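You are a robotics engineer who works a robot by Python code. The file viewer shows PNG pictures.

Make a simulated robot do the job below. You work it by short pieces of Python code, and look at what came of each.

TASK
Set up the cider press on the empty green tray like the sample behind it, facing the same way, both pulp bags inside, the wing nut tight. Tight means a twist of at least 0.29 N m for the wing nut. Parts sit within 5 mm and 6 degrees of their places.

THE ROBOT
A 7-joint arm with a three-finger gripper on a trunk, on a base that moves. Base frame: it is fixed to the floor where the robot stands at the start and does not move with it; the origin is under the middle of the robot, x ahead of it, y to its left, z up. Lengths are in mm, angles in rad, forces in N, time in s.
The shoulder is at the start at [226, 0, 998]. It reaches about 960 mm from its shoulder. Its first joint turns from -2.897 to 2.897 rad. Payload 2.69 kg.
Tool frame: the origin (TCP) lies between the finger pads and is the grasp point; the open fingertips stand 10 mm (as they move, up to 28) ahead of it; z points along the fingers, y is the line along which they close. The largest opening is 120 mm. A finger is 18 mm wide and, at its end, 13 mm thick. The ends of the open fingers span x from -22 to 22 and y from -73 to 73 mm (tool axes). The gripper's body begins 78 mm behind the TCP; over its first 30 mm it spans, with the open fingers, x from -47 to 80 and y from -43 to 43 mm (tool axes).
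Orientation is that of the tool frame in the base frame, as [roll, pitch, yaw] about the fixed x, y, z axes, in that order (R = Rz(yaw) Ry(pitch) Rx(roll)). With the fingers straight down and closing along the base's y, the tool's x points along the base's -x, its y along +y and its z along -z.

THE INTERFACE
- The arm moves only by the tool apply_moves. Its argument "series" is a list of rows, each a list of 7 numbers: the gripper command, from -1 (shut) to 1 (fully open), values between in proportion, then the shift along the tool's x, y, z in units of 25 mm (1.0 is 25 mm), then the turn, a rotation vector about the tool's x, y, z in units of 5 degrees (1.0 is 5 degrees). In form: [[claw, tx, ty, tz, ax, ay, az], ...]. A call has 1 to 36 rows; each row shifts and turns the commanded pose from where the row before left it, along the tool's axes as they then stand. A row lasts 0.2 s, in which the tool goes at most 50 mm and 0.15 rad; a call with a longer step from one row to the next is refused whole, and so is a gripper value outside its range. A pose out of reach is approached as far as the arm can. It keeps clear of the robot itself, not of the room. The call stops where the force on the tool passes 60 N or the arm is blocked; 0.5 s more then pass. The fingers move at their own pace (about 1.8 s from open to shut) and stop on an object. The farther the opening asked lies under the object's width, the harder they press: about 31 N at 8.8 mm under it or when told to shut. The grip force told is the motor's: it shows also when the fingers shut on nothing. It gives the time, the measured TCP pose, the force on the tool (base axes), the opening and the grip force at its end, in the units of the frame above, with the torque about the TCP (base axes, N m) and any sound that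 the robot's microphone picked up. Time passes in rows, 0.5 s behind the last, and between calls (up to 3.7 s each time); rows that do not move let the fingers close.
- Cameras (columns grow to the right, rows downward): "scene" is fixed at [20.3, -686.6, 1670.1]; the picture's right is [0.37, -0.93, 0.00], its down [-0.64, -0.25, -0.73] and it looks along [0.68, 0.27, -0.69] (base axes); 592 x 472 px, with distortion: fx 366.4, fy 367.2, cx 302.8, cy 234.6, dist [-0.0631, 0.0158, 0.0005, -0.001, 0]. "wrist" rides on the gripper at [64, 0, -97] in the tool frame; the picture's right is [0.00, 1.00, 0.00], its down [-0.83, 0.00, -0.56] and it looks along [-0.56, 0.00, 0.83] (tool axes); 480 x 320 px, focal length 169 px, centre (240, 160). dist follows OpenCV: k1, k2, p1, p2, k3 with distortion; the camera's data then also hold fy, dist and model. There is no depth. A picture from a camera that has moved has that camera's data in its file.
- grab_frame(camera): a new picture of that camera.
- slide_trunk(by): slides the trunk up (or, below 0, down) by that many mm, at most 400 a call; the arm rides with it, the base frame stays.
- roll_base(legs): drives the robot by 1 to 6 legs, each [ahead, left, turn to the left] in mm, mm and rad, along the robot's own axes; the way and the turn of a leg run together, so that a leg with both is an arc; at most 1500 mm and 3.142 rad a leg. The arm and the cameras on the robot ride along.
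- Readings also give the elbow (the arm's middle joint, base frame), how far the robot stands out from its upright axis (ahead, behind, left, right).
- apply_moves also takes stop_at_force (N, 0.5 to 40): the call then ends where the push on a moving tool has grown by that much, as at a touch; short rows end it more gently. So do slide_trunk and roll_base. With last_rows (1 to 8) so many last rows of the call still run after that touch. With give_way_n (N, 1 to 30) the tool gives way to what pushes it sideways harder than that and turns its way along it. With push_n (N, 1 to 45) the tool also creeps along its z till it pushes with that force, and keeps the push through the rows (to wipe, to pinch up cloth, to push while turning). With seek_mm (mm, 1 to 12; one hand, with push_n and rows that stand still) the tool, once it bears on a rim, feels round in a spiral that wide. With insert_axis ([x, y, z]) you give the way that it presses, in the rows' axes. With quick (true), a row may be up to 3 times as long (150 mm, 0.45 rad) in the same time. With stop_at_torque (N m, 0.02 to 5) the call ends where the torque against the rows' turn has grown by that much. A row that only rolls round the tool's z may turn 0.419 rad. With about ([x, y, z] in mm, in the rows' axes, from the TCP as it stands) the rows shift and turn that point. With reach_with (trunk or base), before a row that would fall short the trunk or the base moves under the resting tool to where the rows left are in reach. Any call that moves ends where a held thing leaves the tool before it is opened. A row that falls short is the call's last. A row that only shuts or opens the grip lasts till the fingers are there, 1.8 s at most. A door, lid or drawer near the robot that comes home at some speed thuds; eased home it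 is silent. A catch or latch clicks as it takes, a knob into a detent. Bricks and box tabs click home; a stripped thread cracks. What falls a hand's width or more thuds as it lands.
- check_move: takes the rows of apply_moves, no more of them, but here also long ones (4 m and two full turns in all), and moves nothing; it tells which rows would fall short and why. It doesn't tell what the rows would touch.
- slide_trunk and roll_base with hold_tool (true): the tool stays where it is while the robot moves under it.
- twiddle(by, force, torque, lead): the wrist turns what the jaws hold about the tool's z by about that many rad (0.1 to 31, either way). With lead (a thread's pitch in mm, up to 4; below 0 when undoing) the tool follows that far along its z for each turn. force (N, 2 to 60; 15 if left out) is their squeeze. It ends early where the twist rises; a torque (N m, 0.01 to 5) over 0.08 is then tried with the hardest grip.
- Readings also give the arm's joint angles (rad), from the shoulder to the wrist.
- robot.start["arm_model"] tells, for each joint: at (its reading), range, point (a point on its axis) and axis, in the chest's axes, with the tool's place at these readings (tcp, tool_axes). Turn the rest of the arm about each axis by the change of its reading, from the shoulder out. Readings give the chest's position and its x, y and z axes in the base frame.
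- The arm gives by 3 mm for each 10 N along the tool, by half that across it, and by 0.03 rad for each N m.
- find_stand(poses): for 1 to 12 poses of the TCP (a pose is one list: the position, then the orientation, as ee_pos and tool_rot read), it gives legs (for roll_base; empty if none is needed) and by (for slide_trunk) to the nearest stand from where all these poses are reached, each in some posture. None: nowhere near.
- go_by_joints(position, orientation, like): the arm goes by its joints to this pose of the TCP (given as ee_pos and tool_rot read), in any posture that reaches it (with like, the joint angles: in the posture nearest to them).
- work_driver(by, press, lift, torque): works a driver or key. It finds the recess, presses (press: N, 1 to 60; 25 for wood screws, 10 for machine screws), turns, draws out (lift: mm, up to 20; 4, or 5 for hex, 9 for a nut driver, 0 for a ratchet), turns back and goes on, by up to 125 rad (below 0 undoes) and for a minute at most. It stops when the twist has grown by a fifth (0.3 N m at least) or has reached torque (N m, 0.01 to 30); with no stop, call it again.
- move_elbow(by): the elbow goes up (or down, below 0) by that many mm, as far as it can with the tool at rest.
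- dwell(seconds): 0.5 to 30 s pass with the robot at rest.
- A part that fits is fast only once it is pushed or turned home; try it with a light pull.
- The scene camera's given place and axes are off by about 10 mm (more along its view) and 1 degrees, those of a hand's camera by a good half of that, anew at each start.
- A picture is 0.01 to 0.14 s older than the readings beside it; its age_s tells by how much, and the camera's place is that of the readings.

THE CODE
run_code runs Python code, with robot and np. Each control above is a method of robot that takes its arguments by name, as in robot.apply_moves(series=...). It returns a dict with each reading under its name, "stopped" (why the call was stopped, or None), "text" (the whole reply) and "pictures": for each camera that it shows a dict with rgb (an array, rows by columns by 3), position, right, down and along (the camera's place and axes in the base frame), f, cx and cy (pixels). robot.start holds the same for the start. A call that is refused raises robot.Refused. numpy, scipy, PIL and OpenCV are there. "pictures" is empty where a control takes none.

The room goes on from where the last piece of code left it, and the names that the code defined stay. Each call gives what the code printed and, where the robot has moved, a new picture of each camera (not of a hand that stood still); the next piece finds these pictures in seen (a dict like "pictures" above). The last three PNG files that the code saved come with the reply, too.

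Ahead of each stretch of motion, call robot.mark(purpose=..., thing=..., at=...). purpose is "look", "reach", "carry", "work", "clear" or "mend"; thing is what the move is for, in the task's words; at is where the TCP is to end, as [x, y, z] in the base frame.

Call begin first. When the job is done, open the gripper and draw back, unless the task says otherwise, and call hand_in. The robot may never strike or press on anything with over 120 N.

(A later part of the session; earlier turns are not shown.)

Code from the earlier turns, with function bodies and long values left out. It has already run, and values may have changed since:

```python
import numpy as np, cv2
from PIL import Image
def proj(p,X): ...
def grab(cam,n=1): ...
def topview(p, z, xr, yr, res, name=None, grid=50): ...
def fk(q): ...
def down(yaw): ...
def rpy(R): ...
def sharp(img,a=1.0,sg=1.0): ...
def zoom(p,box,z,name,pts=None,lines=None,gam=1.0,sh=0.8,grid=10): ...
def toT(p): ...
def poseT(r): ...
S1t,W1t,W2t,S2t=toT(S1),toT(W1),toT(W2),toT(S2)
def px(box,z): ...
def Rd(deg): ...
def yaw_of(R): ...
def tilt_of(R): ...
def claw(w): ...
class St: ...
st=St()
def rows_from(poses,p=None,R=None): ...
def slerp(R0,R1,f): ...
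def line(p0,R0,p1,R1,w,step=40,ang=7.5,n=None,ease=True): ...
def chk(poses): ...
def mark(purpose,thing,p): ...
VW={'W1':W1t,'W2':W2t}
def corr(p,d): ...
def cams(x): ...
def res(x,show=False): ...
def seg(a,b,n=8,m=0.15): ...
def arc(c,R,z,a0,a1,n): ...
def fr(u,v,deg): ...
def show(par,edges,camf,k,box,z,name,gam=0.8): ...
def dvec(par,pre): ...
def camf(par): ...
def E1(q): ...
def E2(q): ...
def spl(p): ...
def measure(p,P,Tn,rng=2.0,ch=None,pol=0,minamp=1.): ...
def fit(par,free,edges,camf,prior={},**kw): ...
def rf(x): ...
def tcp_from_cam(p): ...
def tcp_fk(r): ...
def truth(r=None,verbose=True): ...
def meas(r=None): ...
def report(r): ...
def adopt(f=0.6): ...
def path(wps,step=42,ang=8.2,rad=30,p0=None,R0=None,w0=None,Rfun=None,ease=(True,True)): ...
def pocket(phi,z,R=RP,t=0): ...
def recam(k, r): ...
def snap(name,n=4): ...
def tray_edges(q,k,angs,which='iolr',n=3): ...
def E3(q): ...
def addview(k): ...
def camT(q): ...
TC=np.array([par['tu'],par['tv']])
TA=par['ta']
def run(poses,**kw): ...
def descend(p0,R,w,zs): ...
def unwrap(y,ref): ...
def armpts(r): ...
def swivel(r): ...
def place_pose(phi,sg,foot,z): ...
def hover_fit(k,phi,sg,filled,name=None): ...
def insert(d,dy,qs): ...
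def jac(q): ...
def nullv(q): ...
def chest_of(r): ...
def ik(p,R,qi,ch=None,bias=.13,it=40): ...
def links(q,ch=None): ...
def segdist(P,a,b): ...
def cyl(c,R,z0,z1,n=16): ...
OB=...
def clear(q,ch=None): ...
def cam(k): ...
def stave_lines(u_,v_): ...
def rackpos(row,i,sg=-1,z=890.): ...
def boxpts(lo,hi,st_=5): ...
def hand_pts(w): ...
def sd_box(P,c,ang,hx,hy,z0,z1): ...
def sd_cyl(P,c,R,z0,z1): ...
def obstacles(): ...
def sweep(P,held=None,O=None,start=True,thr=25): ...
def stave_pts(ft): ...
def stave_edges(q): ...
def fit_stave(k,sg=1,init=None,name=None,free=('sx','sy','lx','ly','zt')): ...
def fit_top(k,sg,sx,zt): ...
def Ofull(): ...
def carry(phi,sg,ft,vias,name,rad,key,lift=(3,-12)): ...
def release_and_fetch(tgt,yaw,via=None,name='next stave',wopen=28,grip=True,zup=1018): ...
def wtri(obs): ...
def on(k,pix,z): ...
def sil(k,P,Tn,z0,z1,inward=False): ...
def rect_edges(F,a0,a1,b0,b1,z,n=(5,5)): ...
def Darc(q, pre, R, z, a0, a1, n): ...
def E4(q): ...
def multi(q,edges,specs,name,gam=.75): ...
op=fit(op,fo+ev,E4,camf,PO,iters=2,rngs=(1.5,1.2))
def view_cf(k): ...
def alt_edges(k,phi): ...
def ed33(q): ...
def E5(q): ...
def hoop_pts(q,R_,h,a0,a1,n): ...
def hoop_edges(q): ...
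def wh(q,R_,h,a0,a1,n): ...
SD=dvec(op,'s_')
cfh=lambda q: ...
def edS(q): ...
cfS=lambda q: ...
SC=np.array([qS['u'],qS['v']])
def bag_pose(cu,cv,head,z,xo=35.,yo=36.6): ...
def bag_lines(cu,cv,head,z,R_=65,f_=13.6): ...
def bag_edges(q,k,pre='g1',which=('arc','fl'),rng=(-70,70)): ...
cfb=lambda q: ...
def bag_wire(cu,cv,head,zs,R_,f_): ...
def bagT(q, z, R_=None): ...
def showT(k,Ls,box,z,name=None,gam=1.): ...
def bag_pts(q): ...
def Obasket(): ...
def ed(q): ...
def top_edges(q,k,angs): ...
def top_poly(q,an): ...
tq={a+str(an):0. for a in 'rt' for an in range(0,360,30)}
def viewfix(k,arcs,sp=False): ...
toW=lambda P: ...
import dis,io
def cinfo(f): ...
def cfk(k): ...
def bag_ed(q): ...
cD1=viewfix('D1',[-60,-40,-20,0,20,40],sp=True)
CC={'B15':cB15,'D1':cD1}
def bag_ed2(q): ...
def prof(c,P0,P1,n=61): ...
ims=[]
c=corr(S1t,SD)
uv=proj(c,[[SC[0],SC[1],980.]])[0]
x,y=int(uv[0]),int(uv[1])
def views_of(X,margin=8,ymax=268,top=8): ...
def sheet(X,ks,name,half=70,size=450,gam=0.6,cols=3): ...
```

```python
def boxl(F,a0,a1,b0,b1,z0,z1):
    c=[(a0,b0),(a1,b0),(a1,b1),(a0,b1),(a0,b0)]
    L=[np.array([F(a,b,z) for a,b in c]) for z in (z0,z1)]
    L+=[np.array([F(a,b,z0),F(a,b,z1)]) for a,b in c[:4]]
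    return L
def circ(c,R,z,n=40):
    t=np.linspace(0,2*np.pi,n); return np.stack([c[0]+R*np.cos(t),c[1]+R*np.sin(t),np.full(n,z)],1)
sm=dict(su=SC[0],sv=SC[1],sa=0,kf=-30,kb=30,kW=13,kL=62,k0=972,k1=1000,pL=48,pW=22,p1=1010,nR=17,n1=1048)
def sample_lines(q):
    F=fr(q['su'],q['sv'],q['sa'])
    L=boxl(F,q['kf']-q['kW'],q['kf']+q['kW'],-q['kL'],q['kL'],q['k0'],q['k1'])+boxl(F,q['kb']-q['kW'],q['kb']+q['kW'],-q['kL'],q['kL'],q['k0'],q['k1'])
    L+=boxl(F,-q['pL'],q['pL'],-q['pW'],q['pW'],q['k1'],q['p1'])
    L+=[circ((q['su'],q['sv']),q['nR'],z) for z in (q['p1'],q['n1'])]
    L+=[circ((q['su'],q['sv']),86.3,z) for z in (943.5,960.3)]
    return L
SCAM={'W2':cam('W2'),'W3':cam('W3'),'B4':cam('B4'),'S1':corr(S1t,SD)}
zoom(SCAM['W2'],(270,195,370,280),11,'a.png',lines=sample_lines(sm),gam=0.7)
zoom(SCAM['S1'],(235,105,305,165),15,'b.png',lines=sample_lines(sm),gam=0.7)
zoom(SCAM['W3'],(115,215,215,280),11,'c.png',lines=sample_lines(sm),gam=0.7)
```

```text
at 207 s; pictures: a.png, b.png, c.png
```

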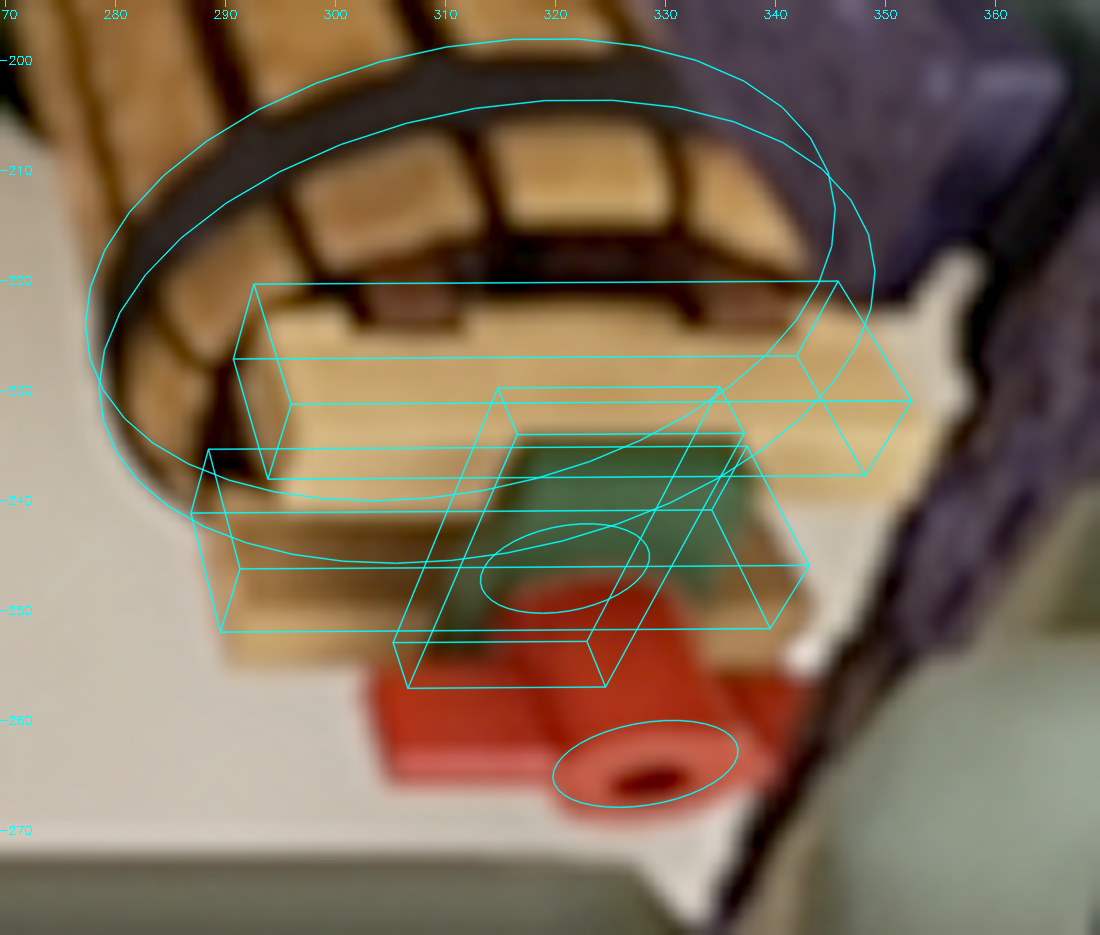

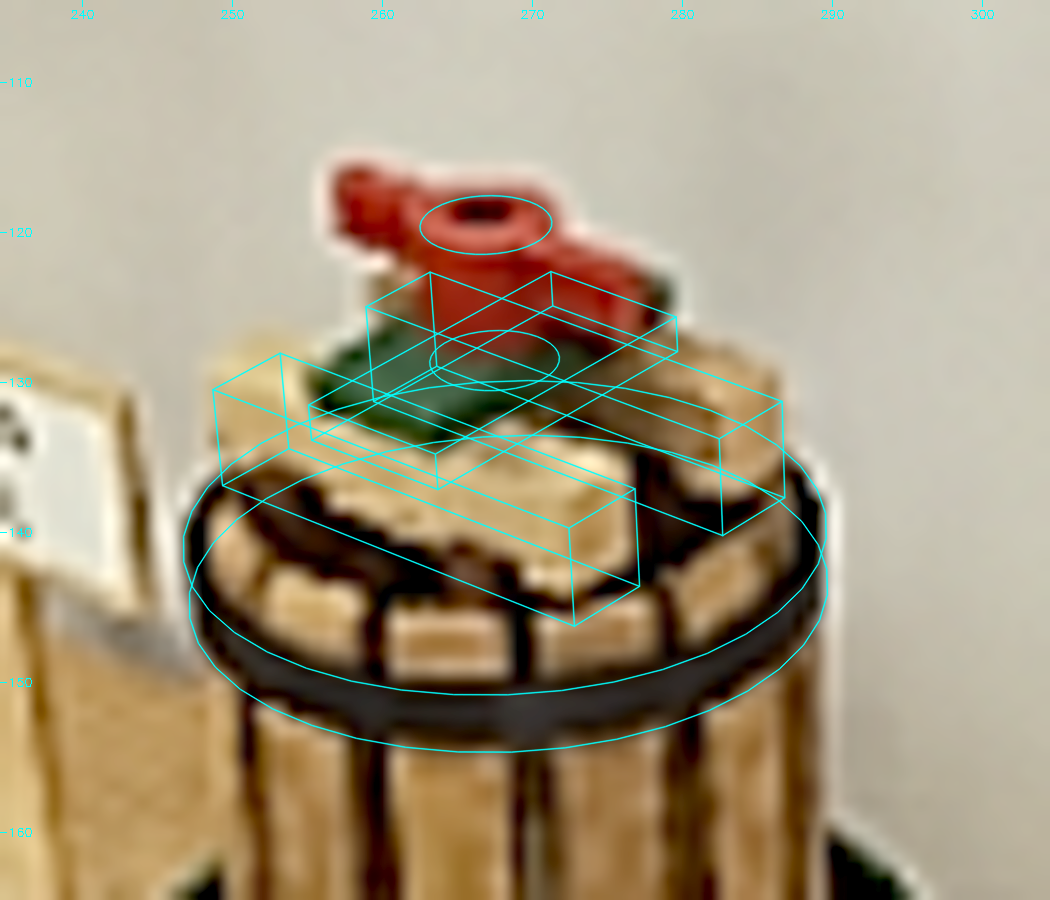

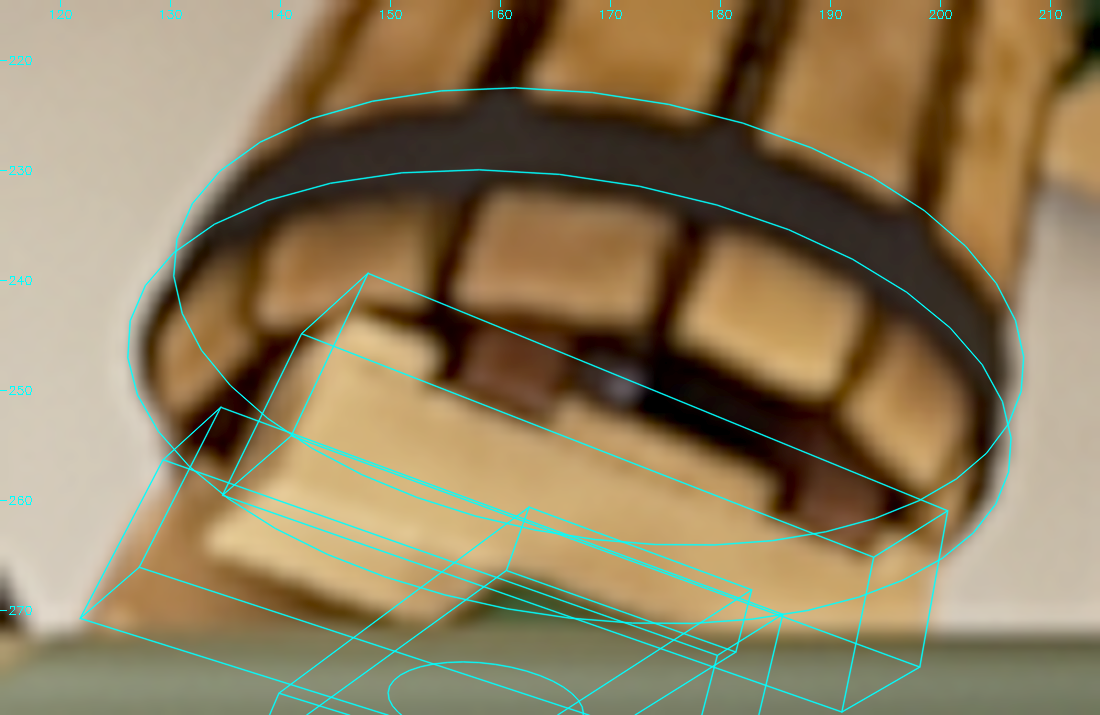

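```python
sm.update(k0=979,k1=1009,p1=1021,n1=1052,su=SC[0]+2,hz0=943.5,hz1=960.3,wx=0,wy=0,wz=0,sx=0,sy=0,sz=0,nR=18)
def scamf(q):
    o={}
    for k,c in SCAM.items():
        c=dict(c)
        if k=='S1': c['position']=c['position']+np.array([q['sx'],q['sy'],q['sz']])
        else: c['position']=c['position']+np.array([q['wx'],q['wy'],q['wz']])
        o[k]=c
    return o
def sample_ed(q):
    F=fr(q['su'],q['sv'],q['sa']); E=[]; C=(q['su'],q['sv'])
    f0,f1,b0,b1=q['kf']-q['kW'],q['kf']+q['kW'],q['kb']-q['kW'],q['kb']+q['kW']; L=q['kL']; z0,z1=q['k0'],q['k1']
    def A(k,n,a,b,m=6): E.append((k,n,seg(F(*a),F(*b),m,0.1),{}))
    k='W2'
    A(k,'f_bot',(f0,-18,z0),(f0,18,z0)); A(k,'f_topback',(f1,-L,z1),(f1,-27,z1)); A(k,'f_topback2',(f1,35,z1),(f1,L,z1))
    A(k,'f_topfront',(f0,-L,z1),(f0,-30,z1))
    A(k,'b_topback',(b1,-L,z1),(b1,-32,z1)); A(k,'b_topfront',(b0,-L,z1),(b0,-30,z1)); A(k,'f_end',(f0,-L,z1),(f1,-L,z1),4); A(k,'f_endv',(f0,-L,z0),(f0,-L,z1),4)
    A(k,'p_bot',(-q['pL'],-20,z1),(-q['pL'],20,z1)); A(k,'p_side',(-q['pL']+5,-q['pW'],z1),(f1,-q['pW'],z1),4); A(k,'p_side2',(-q['pL']+3,q['pW'],q['p1']),(-15,q['pW'],q['p1']),4)
    A(k,'p_top',(-q['pL'],-18,q['p1']),(-q['pL'],18,q['p1']))
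    E.append((k,'nutbot',arc(C,q['nR'],q['p1'],160,240,6),{})); E.append((k,'nuttop',arc(C,q['nR'],q['n1'],-10,60,6),{}))
    E.append((k,'hoop0',arc(C,86.3,q['hz0'],175,270,12),{})); E.append((k,'hoop1',arc(C,79.5,q['hz1'],175,260,12),{}))
    k='W3'
    A(k,'f_bot',(f0,-18,z0),(f0,18,z0)); A(k,'f_topback',(f1,-L,z1),(f1,-32,z1),4); A(k,'p_bot',(-q['pL'],-20,z1),(-q['pL'],0,z1),4)
    E.append((k,'hoop0',arc(C,86.3,q['hz0'],140,255,12),{})); E.append((k,'hoop1',arc(C,79.5,q['hz1'],145,250,12),{}))
    k='S1'
    A(k,'f_bot',(f0,-18,z0),(f0,18,z0),4); A(k,'f_endb',(f0,-L,z0),(f1,-L,z0),3); A(k,'f_v',(f1,-L,z0),(f1,-L,z1),3); A(k,'b_endb',(b0,-L,z0),(b1,-L,z0),3); A(k,'b_v',(b1,-L,z0+12),(b1,-L,z1),3)
    A(k,'b_topback',(b1,-L,z1),(b1,-35,z1),3); A(k,'f_topback',(f1,-L,z1),(f1,-30,z1),3); A(k,'f_lend',(f0,L,z1),(f1,L,z1),3); A(k,'f_lv',(f0,L,z0+8),(f0,L,z1),3)
    A(k,'p_bot',(-q['pL'],-20,z1),(-q['pL'],20,z1),4); A(k,'p_side',(-q['pL'],-q['pW'],z1),(f1,-q['pW'],z1),4); A(k,'p_side2',(-q['pL']+3,q['pW'],q['p1']),(-20,q['pW'],q['p1']),3)
    E.append((k,'nutbot',arc(C,q['nR'],q['p1'],170,240,4),{})); E.append((k,'nuttop',arc(C,q['nR'],q['n1'],-10,60,4),{}))
    E.append((k,'hoop0',arc(C,86.3,q['hz0'],150,290,14),{})); E.append((k,'hoop1',arc(C,79.5,q['hz1'],150,290,12),{}))
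    return E
pri=dict(wx=(0,2),wy=(0,2),wz=(0,2),sx=(0,3),sy=(0,3),sz=(0,3),kW=(13,0.7),kL=(62,1),pL=(48,1),pW=(22,0.7),sa=(0,1))
sm2=fit(dict(sm),['su','sv','sa','kf','kb','k0','k1','p1','n1','nR','kW','kL','pL','pW','wx','wy','wz','sx','sy','sz'],sample_ed,scamf,pri,rngs=(2,1.5,1.2,1.0),iters=4)
cs=scamf(sm2)
zoom(cs['W2'],(270,195,370,280),11,'a.png',lines=sample_lines(sm2),gam=0.7)
zoom(cs['S1'],(235,105,305,165),15,'b.png',lines=sample_lines(sm2),gam=0.7)
```

```text
su=1162.85(2.07)  sv=241.58(1.85)  sa=0.22(0.30)  kf=-32.57(0.76)  kb=29.98(0.83)  k0=979.47(0.63)  k1=1007.38(0.54)  p1=1018.28(0.54)  n1=1049.72(0.55)  nR=16.91(0.87)  kW=12.00(0.26)  kL=62.41(0.33)  pL=47.94(0.68)  pW=22.22(0.30)  wx=0.27(1.79)  wy=0.18(1.77)  wz=-1.97(0.81)  sx=-0.51(2.21)  sy=-0.40(2.15)  sz=-1.64(1.72)
edges 37 off: ['W2/f_topfront:-0.49', 'W3/hoop1:0.45', 'S1/f_endb:0.31', 'S1/b_endb:0.32', 'S1/nutbot:0.75', 'S1/hoop0:-0.39']
at 207 s; pictures: a.png, b.png
```

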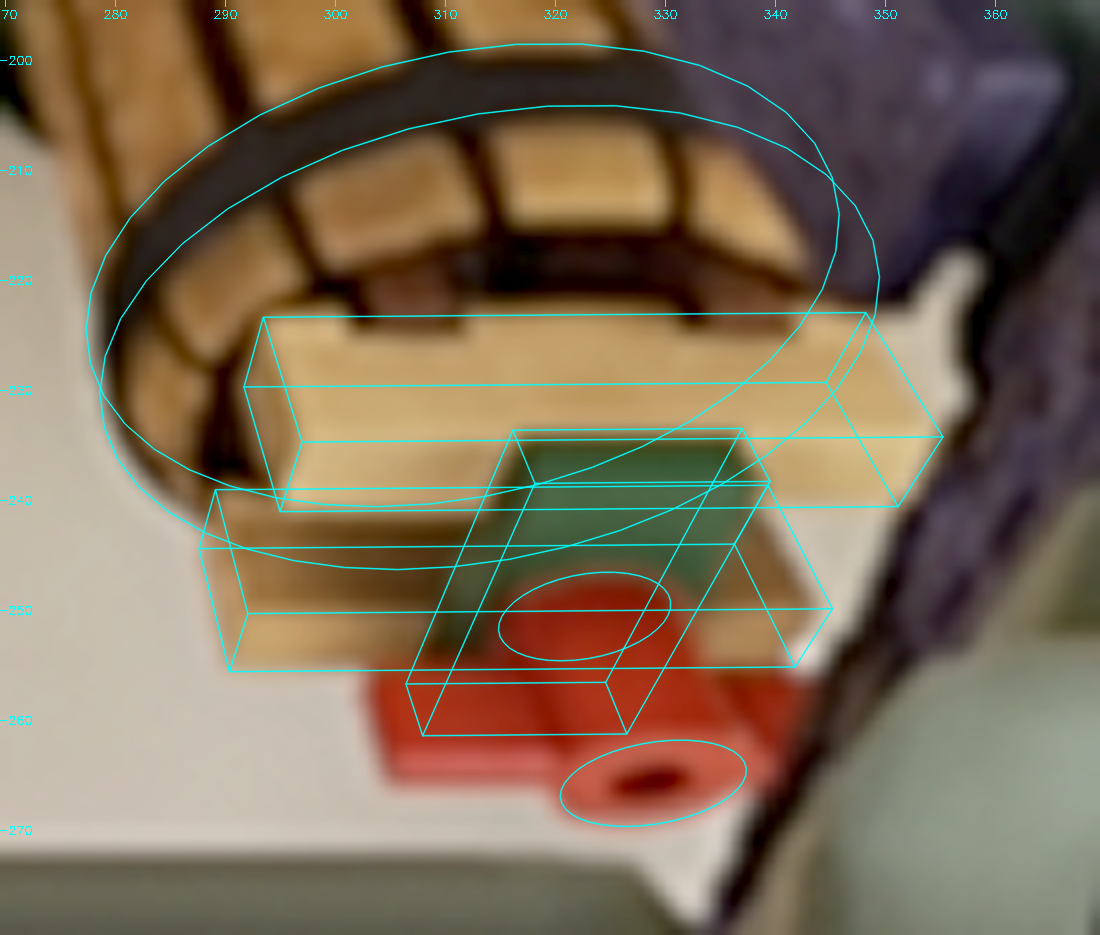

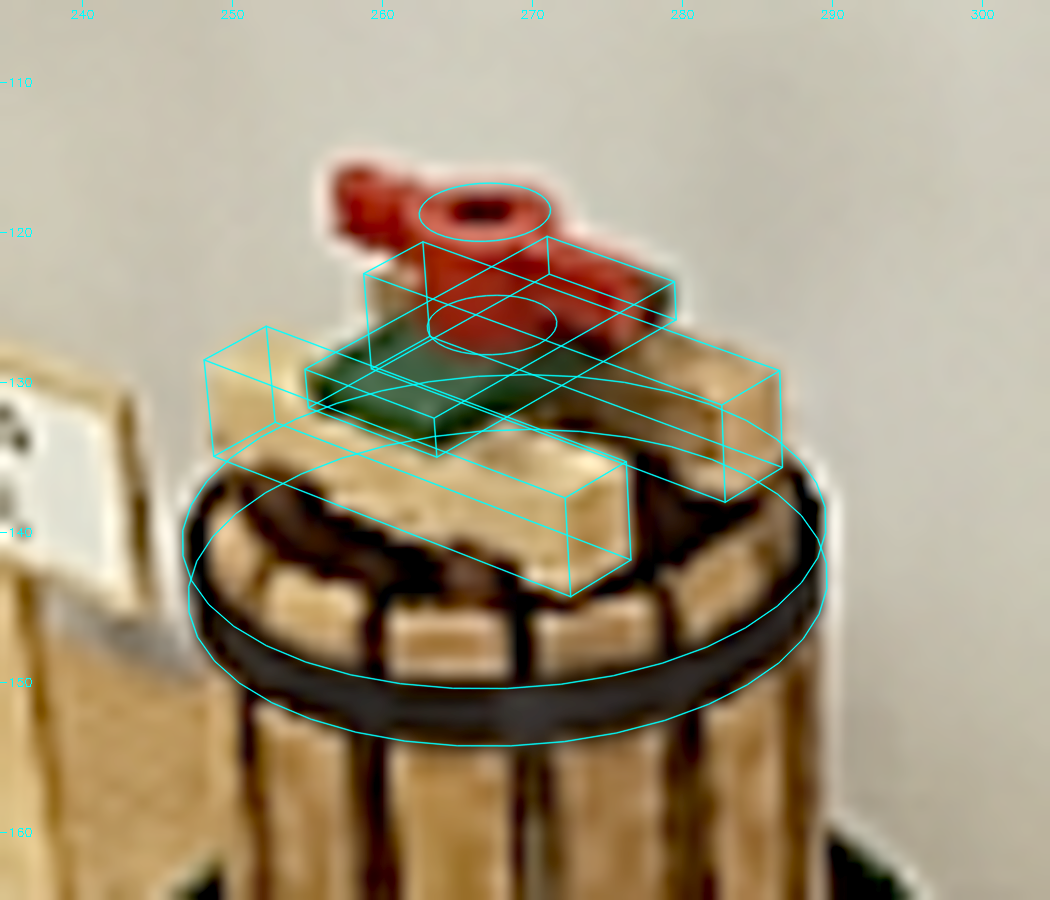

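```python
def stave_fit(CCk,angs,q0=None):
    q=dict(tq) if q0 is None else dict(q0)
    def ed(q):
        E=[]
        for k,aa in angs.items():
            for an in aa:
                Pp=top_poly(q,an)
                # long edges
                d=[np.linalg.norm(Pp[i+1]-Pp[i]) for i in range(4)]
                for i in range(4):
                    if d[i]>10: E.append((k,'s%d_%d'%(an,i),seg(Pp[i],Pp[i+1],6,0.2),{}))
        return E
    free=sorted({'r%d'%a for aa in angs.values() for a in aa})
    return fit(q,free,ed,lambda q:CCk,{},rngs=(1.5,1.0,0.8))
q0=dict(tq); q0['r300']=-3; q0['r60']=1.5
sq=stave_fit(CC,{'D1':[0,30,60,120,150,180,210,240,270,300,330],'B15':[0,30,60,90,120,150,180,300,330]},q0)
zoom(cD1,(165,70,295,195),8,'a.png',lines=[top_poly(sq,a) for a in range(0,360,30)],gam=0.8)
```

```text
r0=1.07(0.07)  r120=0.16(0.11)  r150=0.10(0.16)  r180=-0.44(0.20)  r210=-0.48(0.29)  r240=0.24(0.24)  r270=-0.06(0.22)  r30=0.81(0.06)  r300=-3.16(0.09)  r330=0.36(0.06)  r60=3.02(0.09)  r90=0.53(0.12)
edges 40 off: ['D1/s0_0:0.43', 'D1/s30_0:0.36', 'D1/s120_0:0.37', 'D1/s150_2:0.33', 'D1/s180_0:0.37', 'D1/s180_2:0.39', 'D1/s210_2:0.43', 'D1/s270_2:0.46', 'B15/s0_2:0.39', 'B15/s60_2:0.48', 'B15/s180_0:0.33', 'B15/s300_2:0.46']
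at 207 s; pictures: a.png
```

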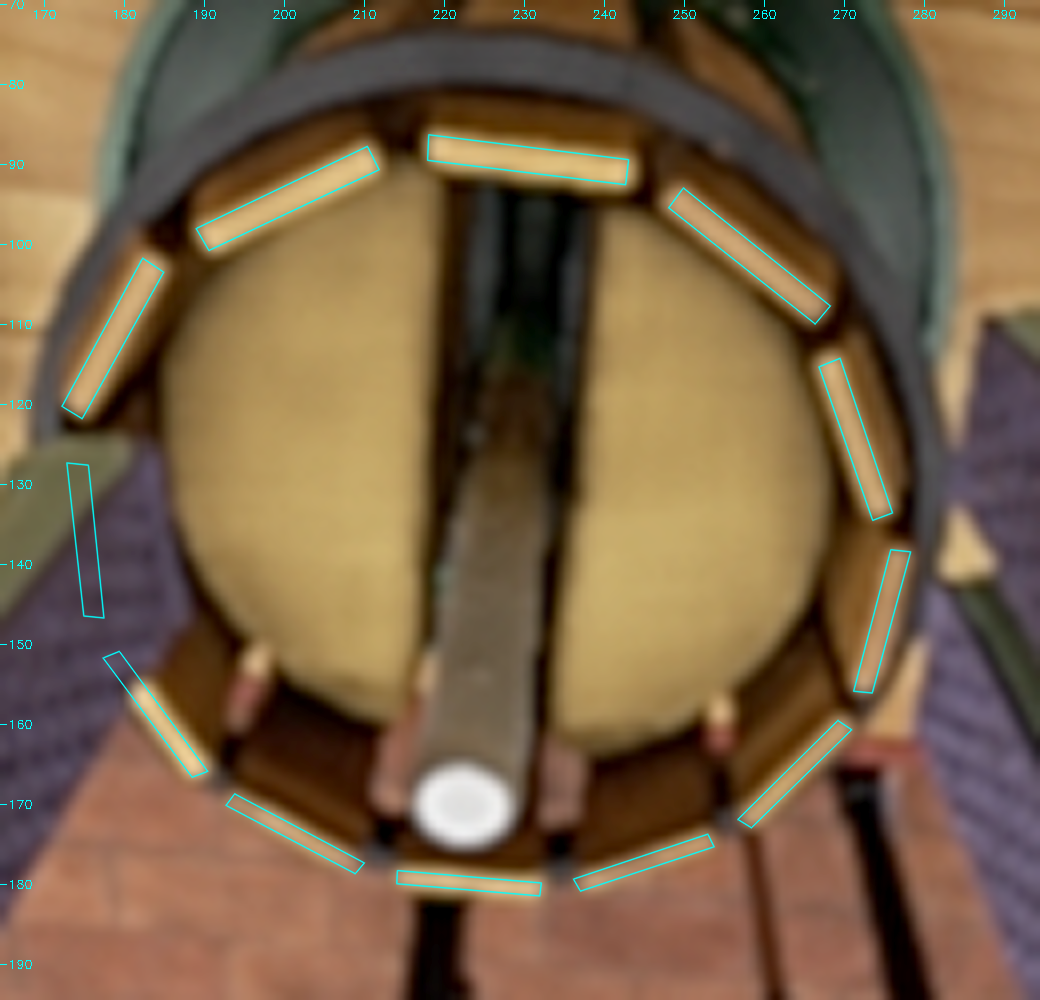

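```python
from scipy.spatial.transform import Rotation as Rot
def Ryt(yaw,tilt=0):
    # tilt>0: hand leans toward its own -x side (fingers point toward +x)
    return Rd(yaw)@Rot.from_euler('y',tilt,degrees=True).as_matrix()
print(Ryt(0,20).round(2))
O=Obasket()
def clr(p,R,w,O=O,thr=20):
    W_=hand_pts(w)@R.T+p
    return {n:round(float(f(W_).min()),1) for n,f in O.items() if f(W_).min()<thr}
for tilt in [0,15,20,25,30]:
  for d in [14,18,22,26,30,35]:
    R=Ryt(0,tilt); tip=np.array([TC[0]-d,TC[1]+34,962.]); p=tip-27*R[:,2]
    a=clr(p,R,16);b=clr(p,R,23)
    print(tilt,d,'shut',a.get('spindle'),min([v for k,v in a.items() if k!='spindle']+[99]),'open',b.get('spindle'),min([v for k,v in b.items() if k!='spindle']+[99]))
```

```text
[[ 0.94  0.    0.34]
 [ 0.   -1.    0.  ]
 [ 0.34  0.   -0.94]]
0 14 shut -7.7 10.5 open -6.9 7.4
0 18 shut -6.2 8.5 open -6.6 5.4
0 22 shut -8.1 6.5 open -7.0 3.4
0 26 shut -4.9 4.5 open -5.1 1.4
0 30 shut -1.2 2.5 open -1.3 -0.6
0 35 shut 3.7 -0.0 open 3.6 -3.1
15 14 shut -6.4 8.7 open -6.9 5.7
15 18 shut -3.5 6.7 open -3.7 3.7
15 22 shut 0.3 4.7 open 0.2 1.7
15 26 shut 4.2 2.7 open 2.1 0.1
15 30 shut 7.2 0.7 open 4.4 -1.9
15 35 shut 10.4 -1.3 open 8.2 -3.9
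20 14 shut -4.0 8.0 open -4.2 5.1
20 18 shut -0.2 6.1 open -0.3 3.1
20 22 shut 3.7 4.2 open 1.1 1.1
20 26 shut 5.5 2.2 open 2.4 -0.9
20 30 shut 7.5 0.2 open 4.8 -2.2
20 35 shut 10.8 -1.4 open 8.7 -3.9
25 14 shut -0.7 7.0 open -0.8 4.1
25 18 shut 3.2 5.1 open 1.0 2.2
25 22 shut 4.7 3.2 open 1.2 0.7
25 26 shut 5.8 1.5 open 2.8 -1.3
25 30 shut 7.9 -0.3 open 5.3 -2.5
25 35 shut 11.4 -1.2 open 9.3 -3.8
30 14 shut 2.8 6.2 open 1.0 3.4
30 18 shut 4.5 4.4 open 1.0 1.4
30 22 shut 4.8 2.4 open 1.4 -0.3
30 26 shut 6.2 0.4 open 3.3 -1.7
30 30 shut 8.5 -0.7 open 6.0 -3.5
30 35 shut 12.1 -1.6 open 10.1 -3.7
at 207 s; pictures: none, as the robot has not moved
```

```python
n300=np.array([np.cos(np.radians(300)),np.sin(np.radians(300)),0]); t300=np.array([-n300[1],n300[0],0])
TC3=np.array([TC[0],TC[1],0.])
wP=34; RP=Rd(90)
corner=RP@np.array([-22,wP/2+13,0]); print(corner)
def pushp(r,z): return TC3+r*n300+1*t300-corner+np.array([0,0,z])
print(pushp(59,993),pushp(70.5,993))
a=pushp(59,993)+np.array([0,-3,0])
P1=path([(np.array([a[0]+14,a[1]-6,1070]),62,wP),(np.array([a[0],a[1],1022]),90,wP),(a,90,wP)],rad=25)
sweep(P1,None,Obasket())
print(clr(pushp(70.5,993),RP,wP))
chk(P1)
print(OB.keys())
print(len(P1))
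```

```text
[ 30. -22.   0.]
[844.028 -27.024 993.   ] [849.778 -36.983 993.   ]
Traceback (most recent call last):
  File "code106", line 10, in <module>
    sweep(P1,None,Obasket())
    ~~~~~^^^^^^^^^^^^^^^^^^^
  File "code33", line 39, in sweep
    d_=fn(Wp).min()
       ~~^^^^
  File "code33", line 28, in <lambda>
    for a_ in filled: O['s%d'%a_]=lambda P,a_=a_:np.minimum(sd_box(P,pocket(a_,0),a_,7,15,804,942),sd_box(P,pocket(a_,0,R=RP-3),a_,4,15,942,974))
                                                                                                            ~~~~~~^^^^^^^^^^^^^
  File "code17", line 40, in pocket
    a_=np.radians(phi+TA);return np.array([TC[0]+R*np.cos(a_)-t*np.sin(a_),TC[1]+R*np.sin(a_)+t*np.cos(a_),z])
                                 ~~~~~~~~^^^^^^^^^^^^^^^^^^^^^^^^^^^^^^^^^^^^^^^^^^^^^^^^^^^^^^^^^^^^^^^^^^^^^
ValueError: setting an array element with a sequence. The requested array has an inhomogeneous shape after 1 dimensions. The detected shape was (3,) + inhomogeneous part.
at 207 s; pictures: none, as the robot has not moved
```

```python
RP=76.3
Rpush=Rd(90)
sweep(P1,None,Obasket())
print(clr(pushp(70.5,993),Rpush,wP))
print(clr(a,Rpush,wP))
chk(P1)
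print(OB.keys())
print(len(P1))
```

```text
clearance {'spindle': (4.7, 1), 's330': (22.2, 5), 's300': (7.6, 5), 's270': (15.8, 5), 's240': (19.3, 5), 's210': (24.0, 5), 'hoop': (17.3, 5)}
{'spindle': 19.9, 's330': 16.4, 's300': -1.2, 's270': 12.0, 's240': 16.2, 'hoop': 8.5}
{'spindle': 11.3, 's300': 7.7, 's270': 15.9, 's240': 19.3, 'hoop': 17.4}
every row is in reach
dict_keys(['spindle', 'basket', 'sample', 'rack'])
5
at 207 s; pictures: scene, wrist
```

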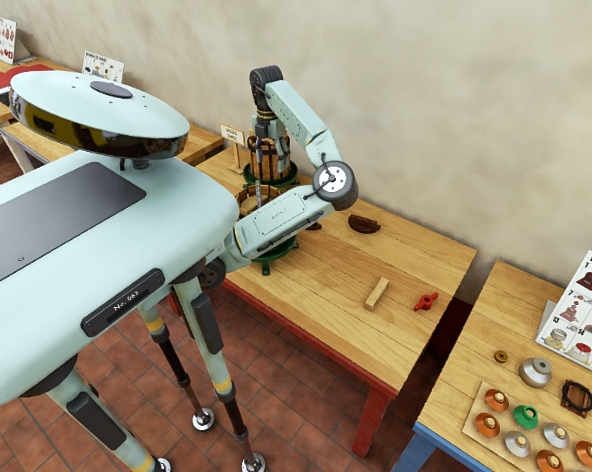

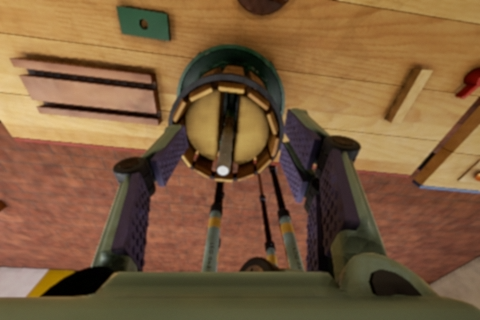

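```python
print(st.yaw, yaw_of(st.R), st.w)
def cur_yaw(ref=None):
    y=yaw_of(st.R); ref=st.yaw if ref is None else ref
    return y+360*round((ref-y)/360)
def plan(wps,**kw):
    return path([(st.p.copy(),cur_yaw(),st.w)]+[(np.array(p,float),y,w) for p,y,w in wps],**kw)
def go(P,yaw=None,**kw):
    r=run(P,**kw)
    st.yaw=cur_yaw(st.yaw if yaw is None else yaw)
    return r
def steps(P):
    seq=[(st.p,st.R)]+[(p,R) for p,R,w in P]
    d=[np.linalg.norm(b[0]-a[0]) for a,b in zip(seq,seq[1:])]; an=[np.degrees(np.linalg.norm(Rot.from_matrix(a[1].T@b[1]).as_rotvec())) for a,b in zip(seq,seq[1:])]
    print('rows',len(P),'max step',round(max(d),1),'max turn',round(max(an),1))
a=pushp(59,993)+np.array([1,-3,0])
P1=plan([((a[0]+14,a[1]-9,1075),68,wP),((a[0]+1,a[1]-4,1030),90,wP),(a,90,wP)],rad=20)
steps(P1); sweep(P1,None,Obasket())
for p,R,w in P1: print(p.round(0),round(yaw_of(R)),round(w))
```

```text
-0.06531544677622492 6.000000000000001 70.0
rows 12 max step 31.0 max turn 8.1
clearance {'spindle': (7.6, 8), 's330': (21.0, 12), 's300': (6.5, 12), 's270': (15.4, 12), 's240': (19.3, 12), 's210': (24.9, 12), 'hoop': (16.2, 12)}
[ 899.   -8. 1091.] 10 68
[ 894.  -12. 1089.] 18 63
[ 888.  -17. 1086.] 26 58
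[ 882.  -21. 1084.] 34 54
[ 877.  -25. 1082.] 42 49
[ 871.  -30. 1080.] 51 44
[ 866.  -33. 1076.] 59 40
[ 860.  -36. 1070.] 67 36
[ 855.  -37. 1060.] 75 34
[ 850.  -36. 1044.] 83 34
[ 846.  -32. 1014.] 90 34
[845. -30. 993.] 90 34
at 207 s; pictures: none, as the robot has not moved
```

```python
P1=plan([((a[0]+10,a[1]-13,1084),78,wP),((a[0]+1,a[1]-8,1035),90,wP),(a,90,wP)],rad=18)
steps(P1); sweep(P1,None,Obasket())
mark('mend','stave',pushp(70.5,993))
go(P1,yaw=90,stop_at_force=None) if False else go(P1,yaw=90)
snap('D2',4)
zoom(cam('D2'),(150,60,390,260),4.5,'a.png',lines=[top_poly(sq,x) for x in range(0,360,30)],gam=0.8)
```

```text
rows 13 max step 38.7 max turn 7.6
clearance {'spindle': (12.2, 13), 's330': (21.0, 13), 's300': (6.1, 13), 's270': (14.6, 13), 's240': (18.5, 13), 's210': (24.8, 13), 'hoop': (15.8, 13)}
Traceback (most recent call last):
  File "code17", line 8, in report
    p,R=meas(r); st.mp,st.mR=p,R
        ~~~~^^^
  File "code17", line 5, in meas
    e=[tcp_from_cam(p),poseT(r),tcp_fk(r)]
                                ~~~~~~^^^
  File "code16", line 5, in tcp_fk
    t,R,_,_=fk(np.array(r['joint angles']));Rc=np.array(r['chest axes']).T
            ~~^^^^^^^^^^^^^^^^^^^^^^^^^^^^^
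  File "code4", line 9, in fk
    Ri=Rot.from_rotvec(AX[i]*(q[i]-q0[i])).as_matrix()
                                   ~~^^^
KeyError: 0
at 210 s; pictures: scene, wrist
```

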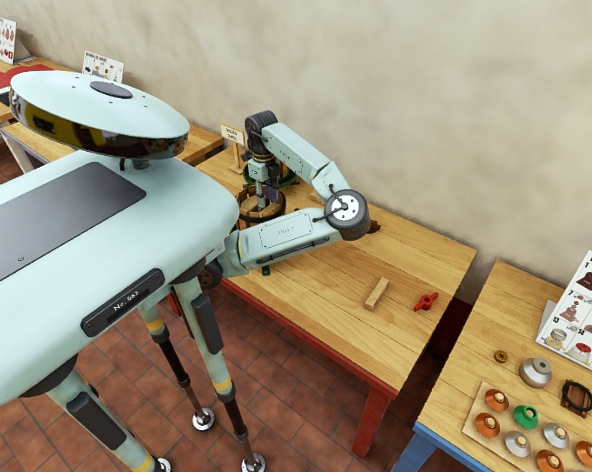

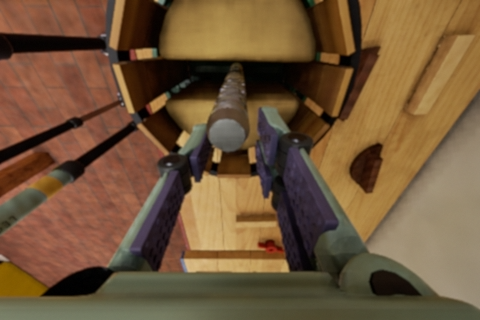

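```python
import types
am=robot.start['arm_model']; print(type(am), am.keys() if isinstance(am,dict) else len(am))
def names(co):
    s=set()
    for ins in dis.get_instructions(co):
        if ins.opname in('LOAD_GLOBAL','LOAD_NAME'): s.add(ins.argval)
    for c_ in co.co_consts:
        if hasattr(c_,'co_code'): s|=names(c_)
    return s
dep={}
for n_,f_ in list(globals().items()):
    if isinstance(f_,types.FunctionType) and f_.__code__.co_filename.startswith('code'):
        for m_ in names(f_.__code__):
            if m_ in globals() and not isinstance(globals()[m_],(types.FunctionType,types.ModuleType,type)):
                dep.setdefault(m_,[]).append(n_)
for m_,v_ in sorted(dep.items()): print(m_,type(globals()[m_]).__name__,v_[:6])
print(am)
```

```text
<class 'dict'> dict_keys(['at', 'range', 'point', 'axis', 'slides', 'tcp', 'tool_axes'])
AX ndarray ['fk']
BF float ['bagT']
BR float ['bagT']
CH tuple ['ik', 'links']
CT dict ['rf']
CTc dict ['camT', 'hover_fit', 'showT', 'toW']
DIV dict ['res']
GAM float ['spl']
GRIP0 dict ['fit_stave', 'fit_top']
NB int ['res']
OB dict ['clear']
OBS dict ['res']
PR dict ['addview']
PT ndarray ['fk']
PV dict ['viewfix']
QR ndarray ['ik']
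RD dict ['snap']
RP float ['obstacles']
RT ndarray ['toT', 'poseT', 'report', 'mark', 'tcp_fk', 'armpts']
Rct ndarray ['tcp_from_cam', 'recam']
Rcw ndarray ['toW']
S1t dict ['cams', 'cfS']
SC ndarray ['obstacles']
SCAM dict ['scamf']
SD ndarray ['cfS', 'sheet']
SL float ['fit_stave', 'fit_top']
TA float64 ['pocket', 'place_pose', 'hover_fit', 'alt_edges', 'ed33', 'top_edges']
TA0 ndarray ['fk']
TC ndarray ['pocket', 'obstacles', 'Ofull', 'alt_edges', 'ed33', 'ed']
TC3 ndarray ['pushp']
TCP0 ndarray ['fk']
VW dict ['snap', 'cams', 'camf', 'E1', '_fit', 'recam']
WD ndarray ['hover_fit', 'cam', 'view_cf', 'f']
Z ndarray ['swivel']
a_ float64 ['rt']
c6 dict ['cfh', 'cfS']
cB dict ['toW']
cS dict ['cfh']
corner ndarray ['pushp']
filled list ['obstacles', 'carry']
fp list ['rf']
half ndarray ['ik']
inrack list ['obstacles']
mid ndarray ['ik']
n300 ndarray ['pushp']
par dict ['addview', 'hover_fit', 'alt_edges', 'ed', 'edS', 'cfS']
q0 dict ['fk']
robot Robot ['grab', 'run', 'chk', 'mark', 'release_and_fetch', 'carry']
st St ['rows_from', 'report', 'run', 'snap', 'truth', 'meas']
t300 ndarray ['pushp']
tq dict ['stave_fit']
wn list ['cams', 'res']
z0 dict ['viewfix']
{'at': [0.57701, 2.05617, -0.93358, 1.7654, -0.90426, 2.00992, -1.63537], 'range': [[-2.86234, 2.86234], [-1.15192, 2.16421], [-2.56563, 2.56563], [0.03491, 2.56563], [-2.86234, 2.86234], [-2.00713, 2.00713], [-3.00197, 3.00197]], 'point': [[100.0, 0.0, 100.0], [100.0, 0.0, 0.0], [180.1, -52.1, 50.4], [374.1, -144.6, 186.5], [407.9, -51.7, 255.3], [422.3, 169.3, 359.7], [422.3, 169.4, 289.7]], 'axis': [[0.0, 0.0, -1.0], [-0.5456, -0.8381, 0.0], [0.7413, -0.4825, 0.4665], [-0.6389, -0.2941, 0.7109], [0.0586, 0.9028, 0.4261], [-0.9979, 0.0649, -0.0003], [0.0004, 0.001, -1.0]], 'slides': [False, False, False, False, False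, False, False], 'tcp': [422.4, 169.6, 124.3], 'tool_axes': [[-1.0, 0.0004, -0.0004], [0.0004, 1.0, 0.001], [0.0004, 0.001, -1.0]]}
at 210 s; pictures: none, as the robot has not moved
```

```python
q0=np.array(am['at'],float)
print(st.p,yaw_of(st.R),st.w)
report(st.last)
st.yaw=90
print(tcp_fk(st.last)[0], poseT(st.last)[0])
snap('D2',4)
zoom(cam('D2'),(150,60,390,260),4.5,'a.png',lines=[top_poly(sq,x) for x in range(0,360,30)],gam=0.8)
```

```text
[845.028 -30.024 993.   ] 90.0 34.0
t 210.1 stop None | p [844.4 -30.9 994.2] yaw 89.98 tilt [-0.2   0.08] | err [-0.7 -0.9  1.2] [ 0.08  0.2  -0.02] | F [ 0.1  0.1 -0.3] M [ 0.01 -0.02  0.02] | w 34.0 0.1
   q [0.93, 1.857, -1.127, 2.208, -1.068, 1.733, -0.195] elbow [ 747. -371. 1154.] trunk [-616.0, -3.0]
[844.996 -31.501 994.402] [844.465 -29.834 994.2  ]
at 210 s; pictures: a.png
```

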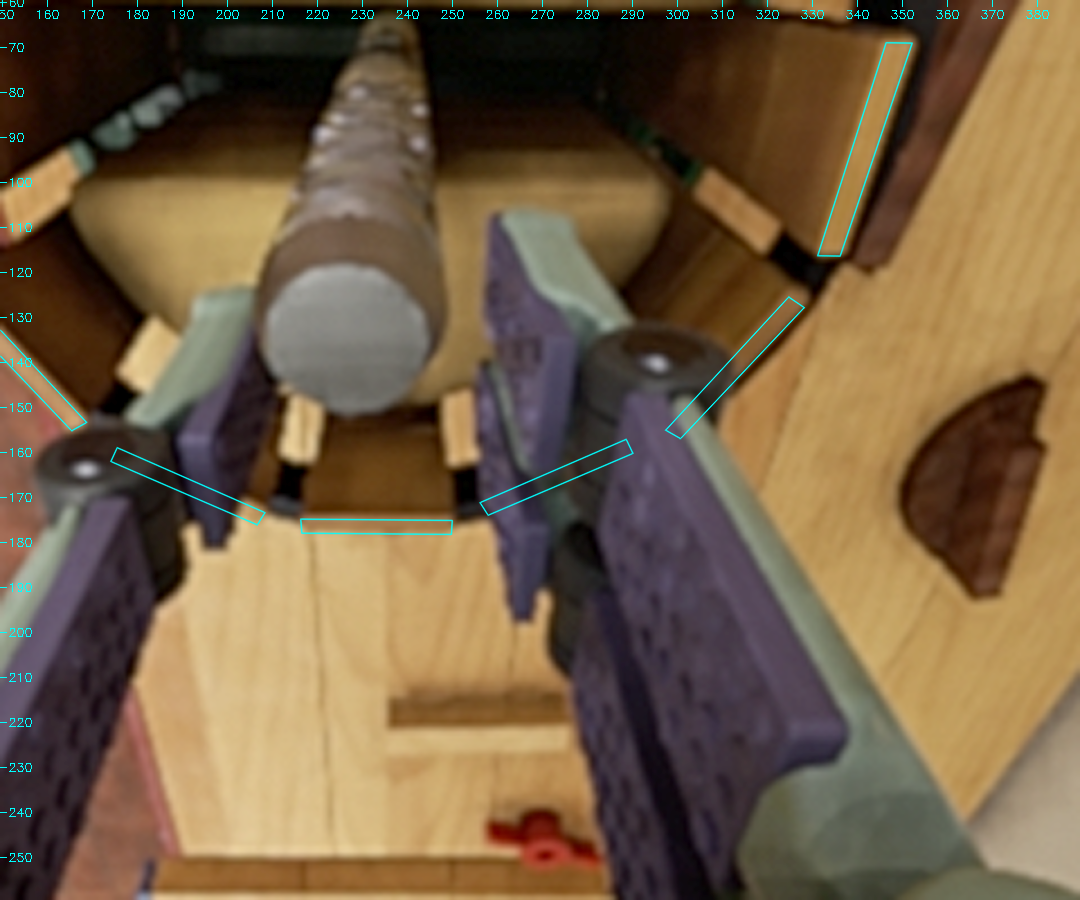

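```python
tgt=pushp(70.5,993)+np.array([0.7,0.7,-0.5])
p0=st.p.copy()
P=[(p0+(tgt-p0)*f,Rpush,wP) for f in (0.5,0.8,1.0)]
go(P,stop_at_force=5)
snap('D3',4)
zoom(cam('D3'),(150,60,390,260),4.5,'a.png',lines=[top_poly(sq,x) for x in range(0,360,30)],gam=0.8)
```

```text
t 211.2 stop None | p [849.8 -37.  994.3] yaw 89.86 tilt [-0.22  0.11] | err [-0.7 -0.7  1.8] [ 0.11  0.22 -0.14] | F [-0.2  0.1  0.4] M [-0.02  0.01 -0.02] | w 34.0 0.0
   q [0.941, 1.85, -1.131, 2.197, -1.077, 1.74, -0.216] elbow [ 746. -375. 1154.] trunk [-616.0, -3.0]
at 211 s; pictures: scene, wrist, a.png
```

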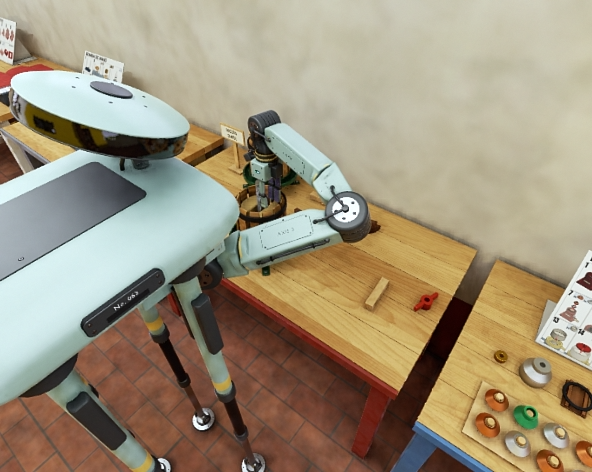

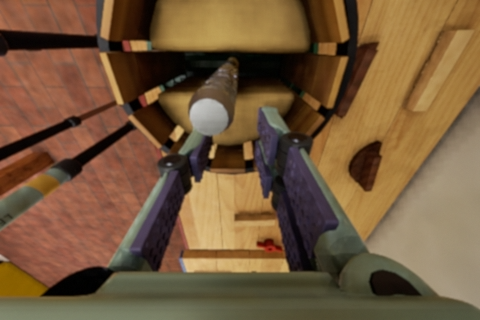

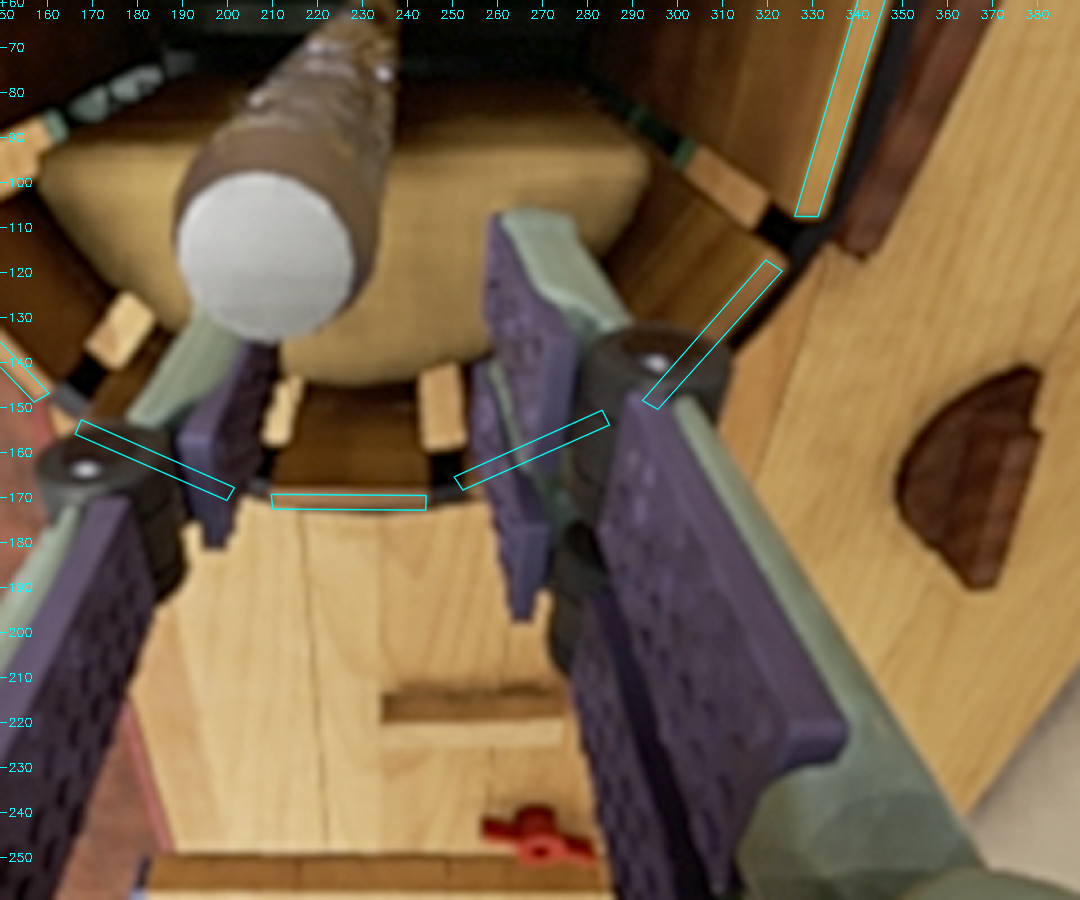

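```python
def stave_edge(r,an=300,t=-15):
    F=fr(TC[0],TC[1],an+TA); return np.array([F(69.6+r*(z-804)/170,t,z) for z in (900,974.5)])
ims=[]
for k in ['D2','D3']:
    zoom(cam(k),(235,130,275,185),14,'t.png',lines=[stave_edge(-3.2),stave_edge(0),stave_edge(3),stave_edge(0,270,15)],gam=0.7)
    ims.append(np.array(Image.open('t.png')))
Image.fromarray(np.hstack(ims)).save('a.png')
```

```text
at 211 s; pictures: t.png, a.png
```

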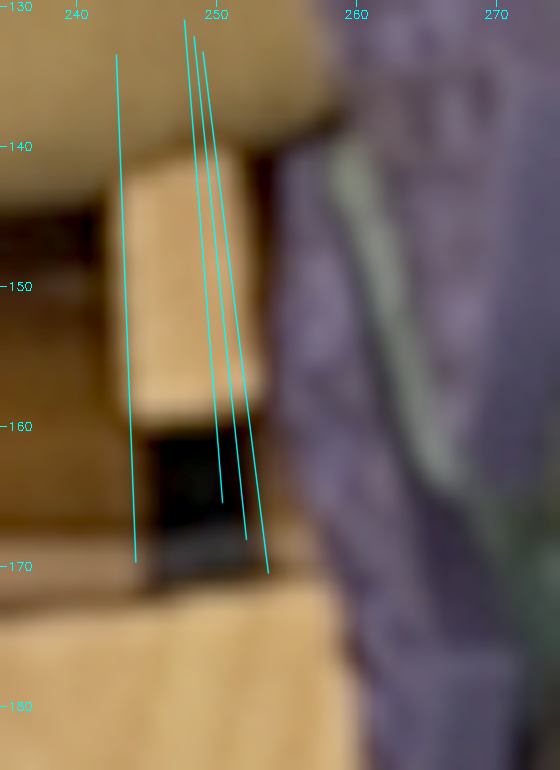

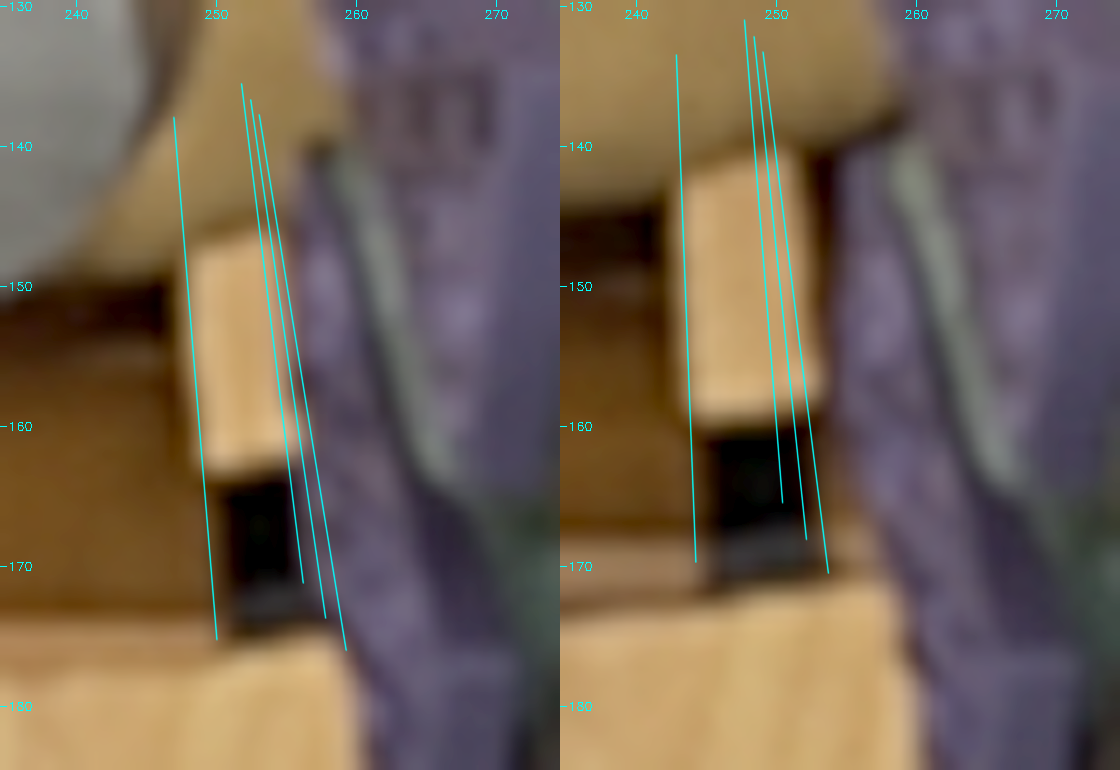

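```python
def armchk(P,biases=(0.0,0.05,0.13)):
    for b in biases:
        q=np.array(st.last['joint angles']); best={}
        for p,R,w in P:
            res=ik(p,R,q,bias=b); q=res[0] if isinstance(res,tuple) else res
            for k_,v_ in clear(q).items():
                d_=v_ if np.isscalar(v_) else v_[0]
                if k_ not in best or d_<best[k_][0]: best[k_]=(d_,v_)
        print('bias',b,{k_:v_[1] for k_,v_ in best.items()},'q',np.round(q,2),'elbow',links(q)[0][3].round(0))
BD=36
def board_grasp(cu,cv,head,yaw,cn=34,d=BD):
    n_=np.array([np.cos(np.radians(head)),np.sin(np.radians(head))]); x_=np.array([np.cos(np.radians(yaw)),np.sin(np.radians(yaw))])
    return np.array([cu,cv])+cn*n_+d*x_
g1=board_grasp(op['d1u'],op['d1v'],op['d1a'],op['d1a']-90); y1=op['d1a']-90; print(g1,y1)
P=plan([((st.p[0]-1,st.p[1]+2,1034),90,wP),((985,-22,1030),87,38),((g1[0],g1[1],925),y1,40),((g1[0],g1[1],856),y1,40)],rad=35)
steps(P); sweep(P,None,Obasket()); armchk(P+[(np.array([g1[0],g1[1],800]),Rd(y1),40)])
for p,R,w in P: print(p.round(0),round(yaw_of(R)),round(w))
```

```text
[1052.561    4.483] 83.31069407201878
rows 10 max step 39.6 max turn 1.2
clearance {'spindle': (13.6, 3), 's330': (15.8, 1), 's300': (-0.6, 1), 's270': (13.1, 1), 's240': (17.3, 1), 'hoop': (11.2, 1)}
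Traceback (most recent call last):
  File "code114", line 17, in <module>
    steps(P); sweep(P,None,Obasket()); armchk(P+[(np.array([g1[0],g1[1],800]),Rd(y1),40)])
                                       ~~~~~~^^^^^^^^^^^^^^^^^^^^^^^^^^^^^^^^^^^^^^^^^^^^^
  File "code114", line 7, in armchk
    for k_,v_ in clear(q).items():
                 ^^^^^^^^^^^^^^
AttributeError: 'tuple' object has no attribute 'items'
at 211 s; pictures: none, as the robot has not moved
```

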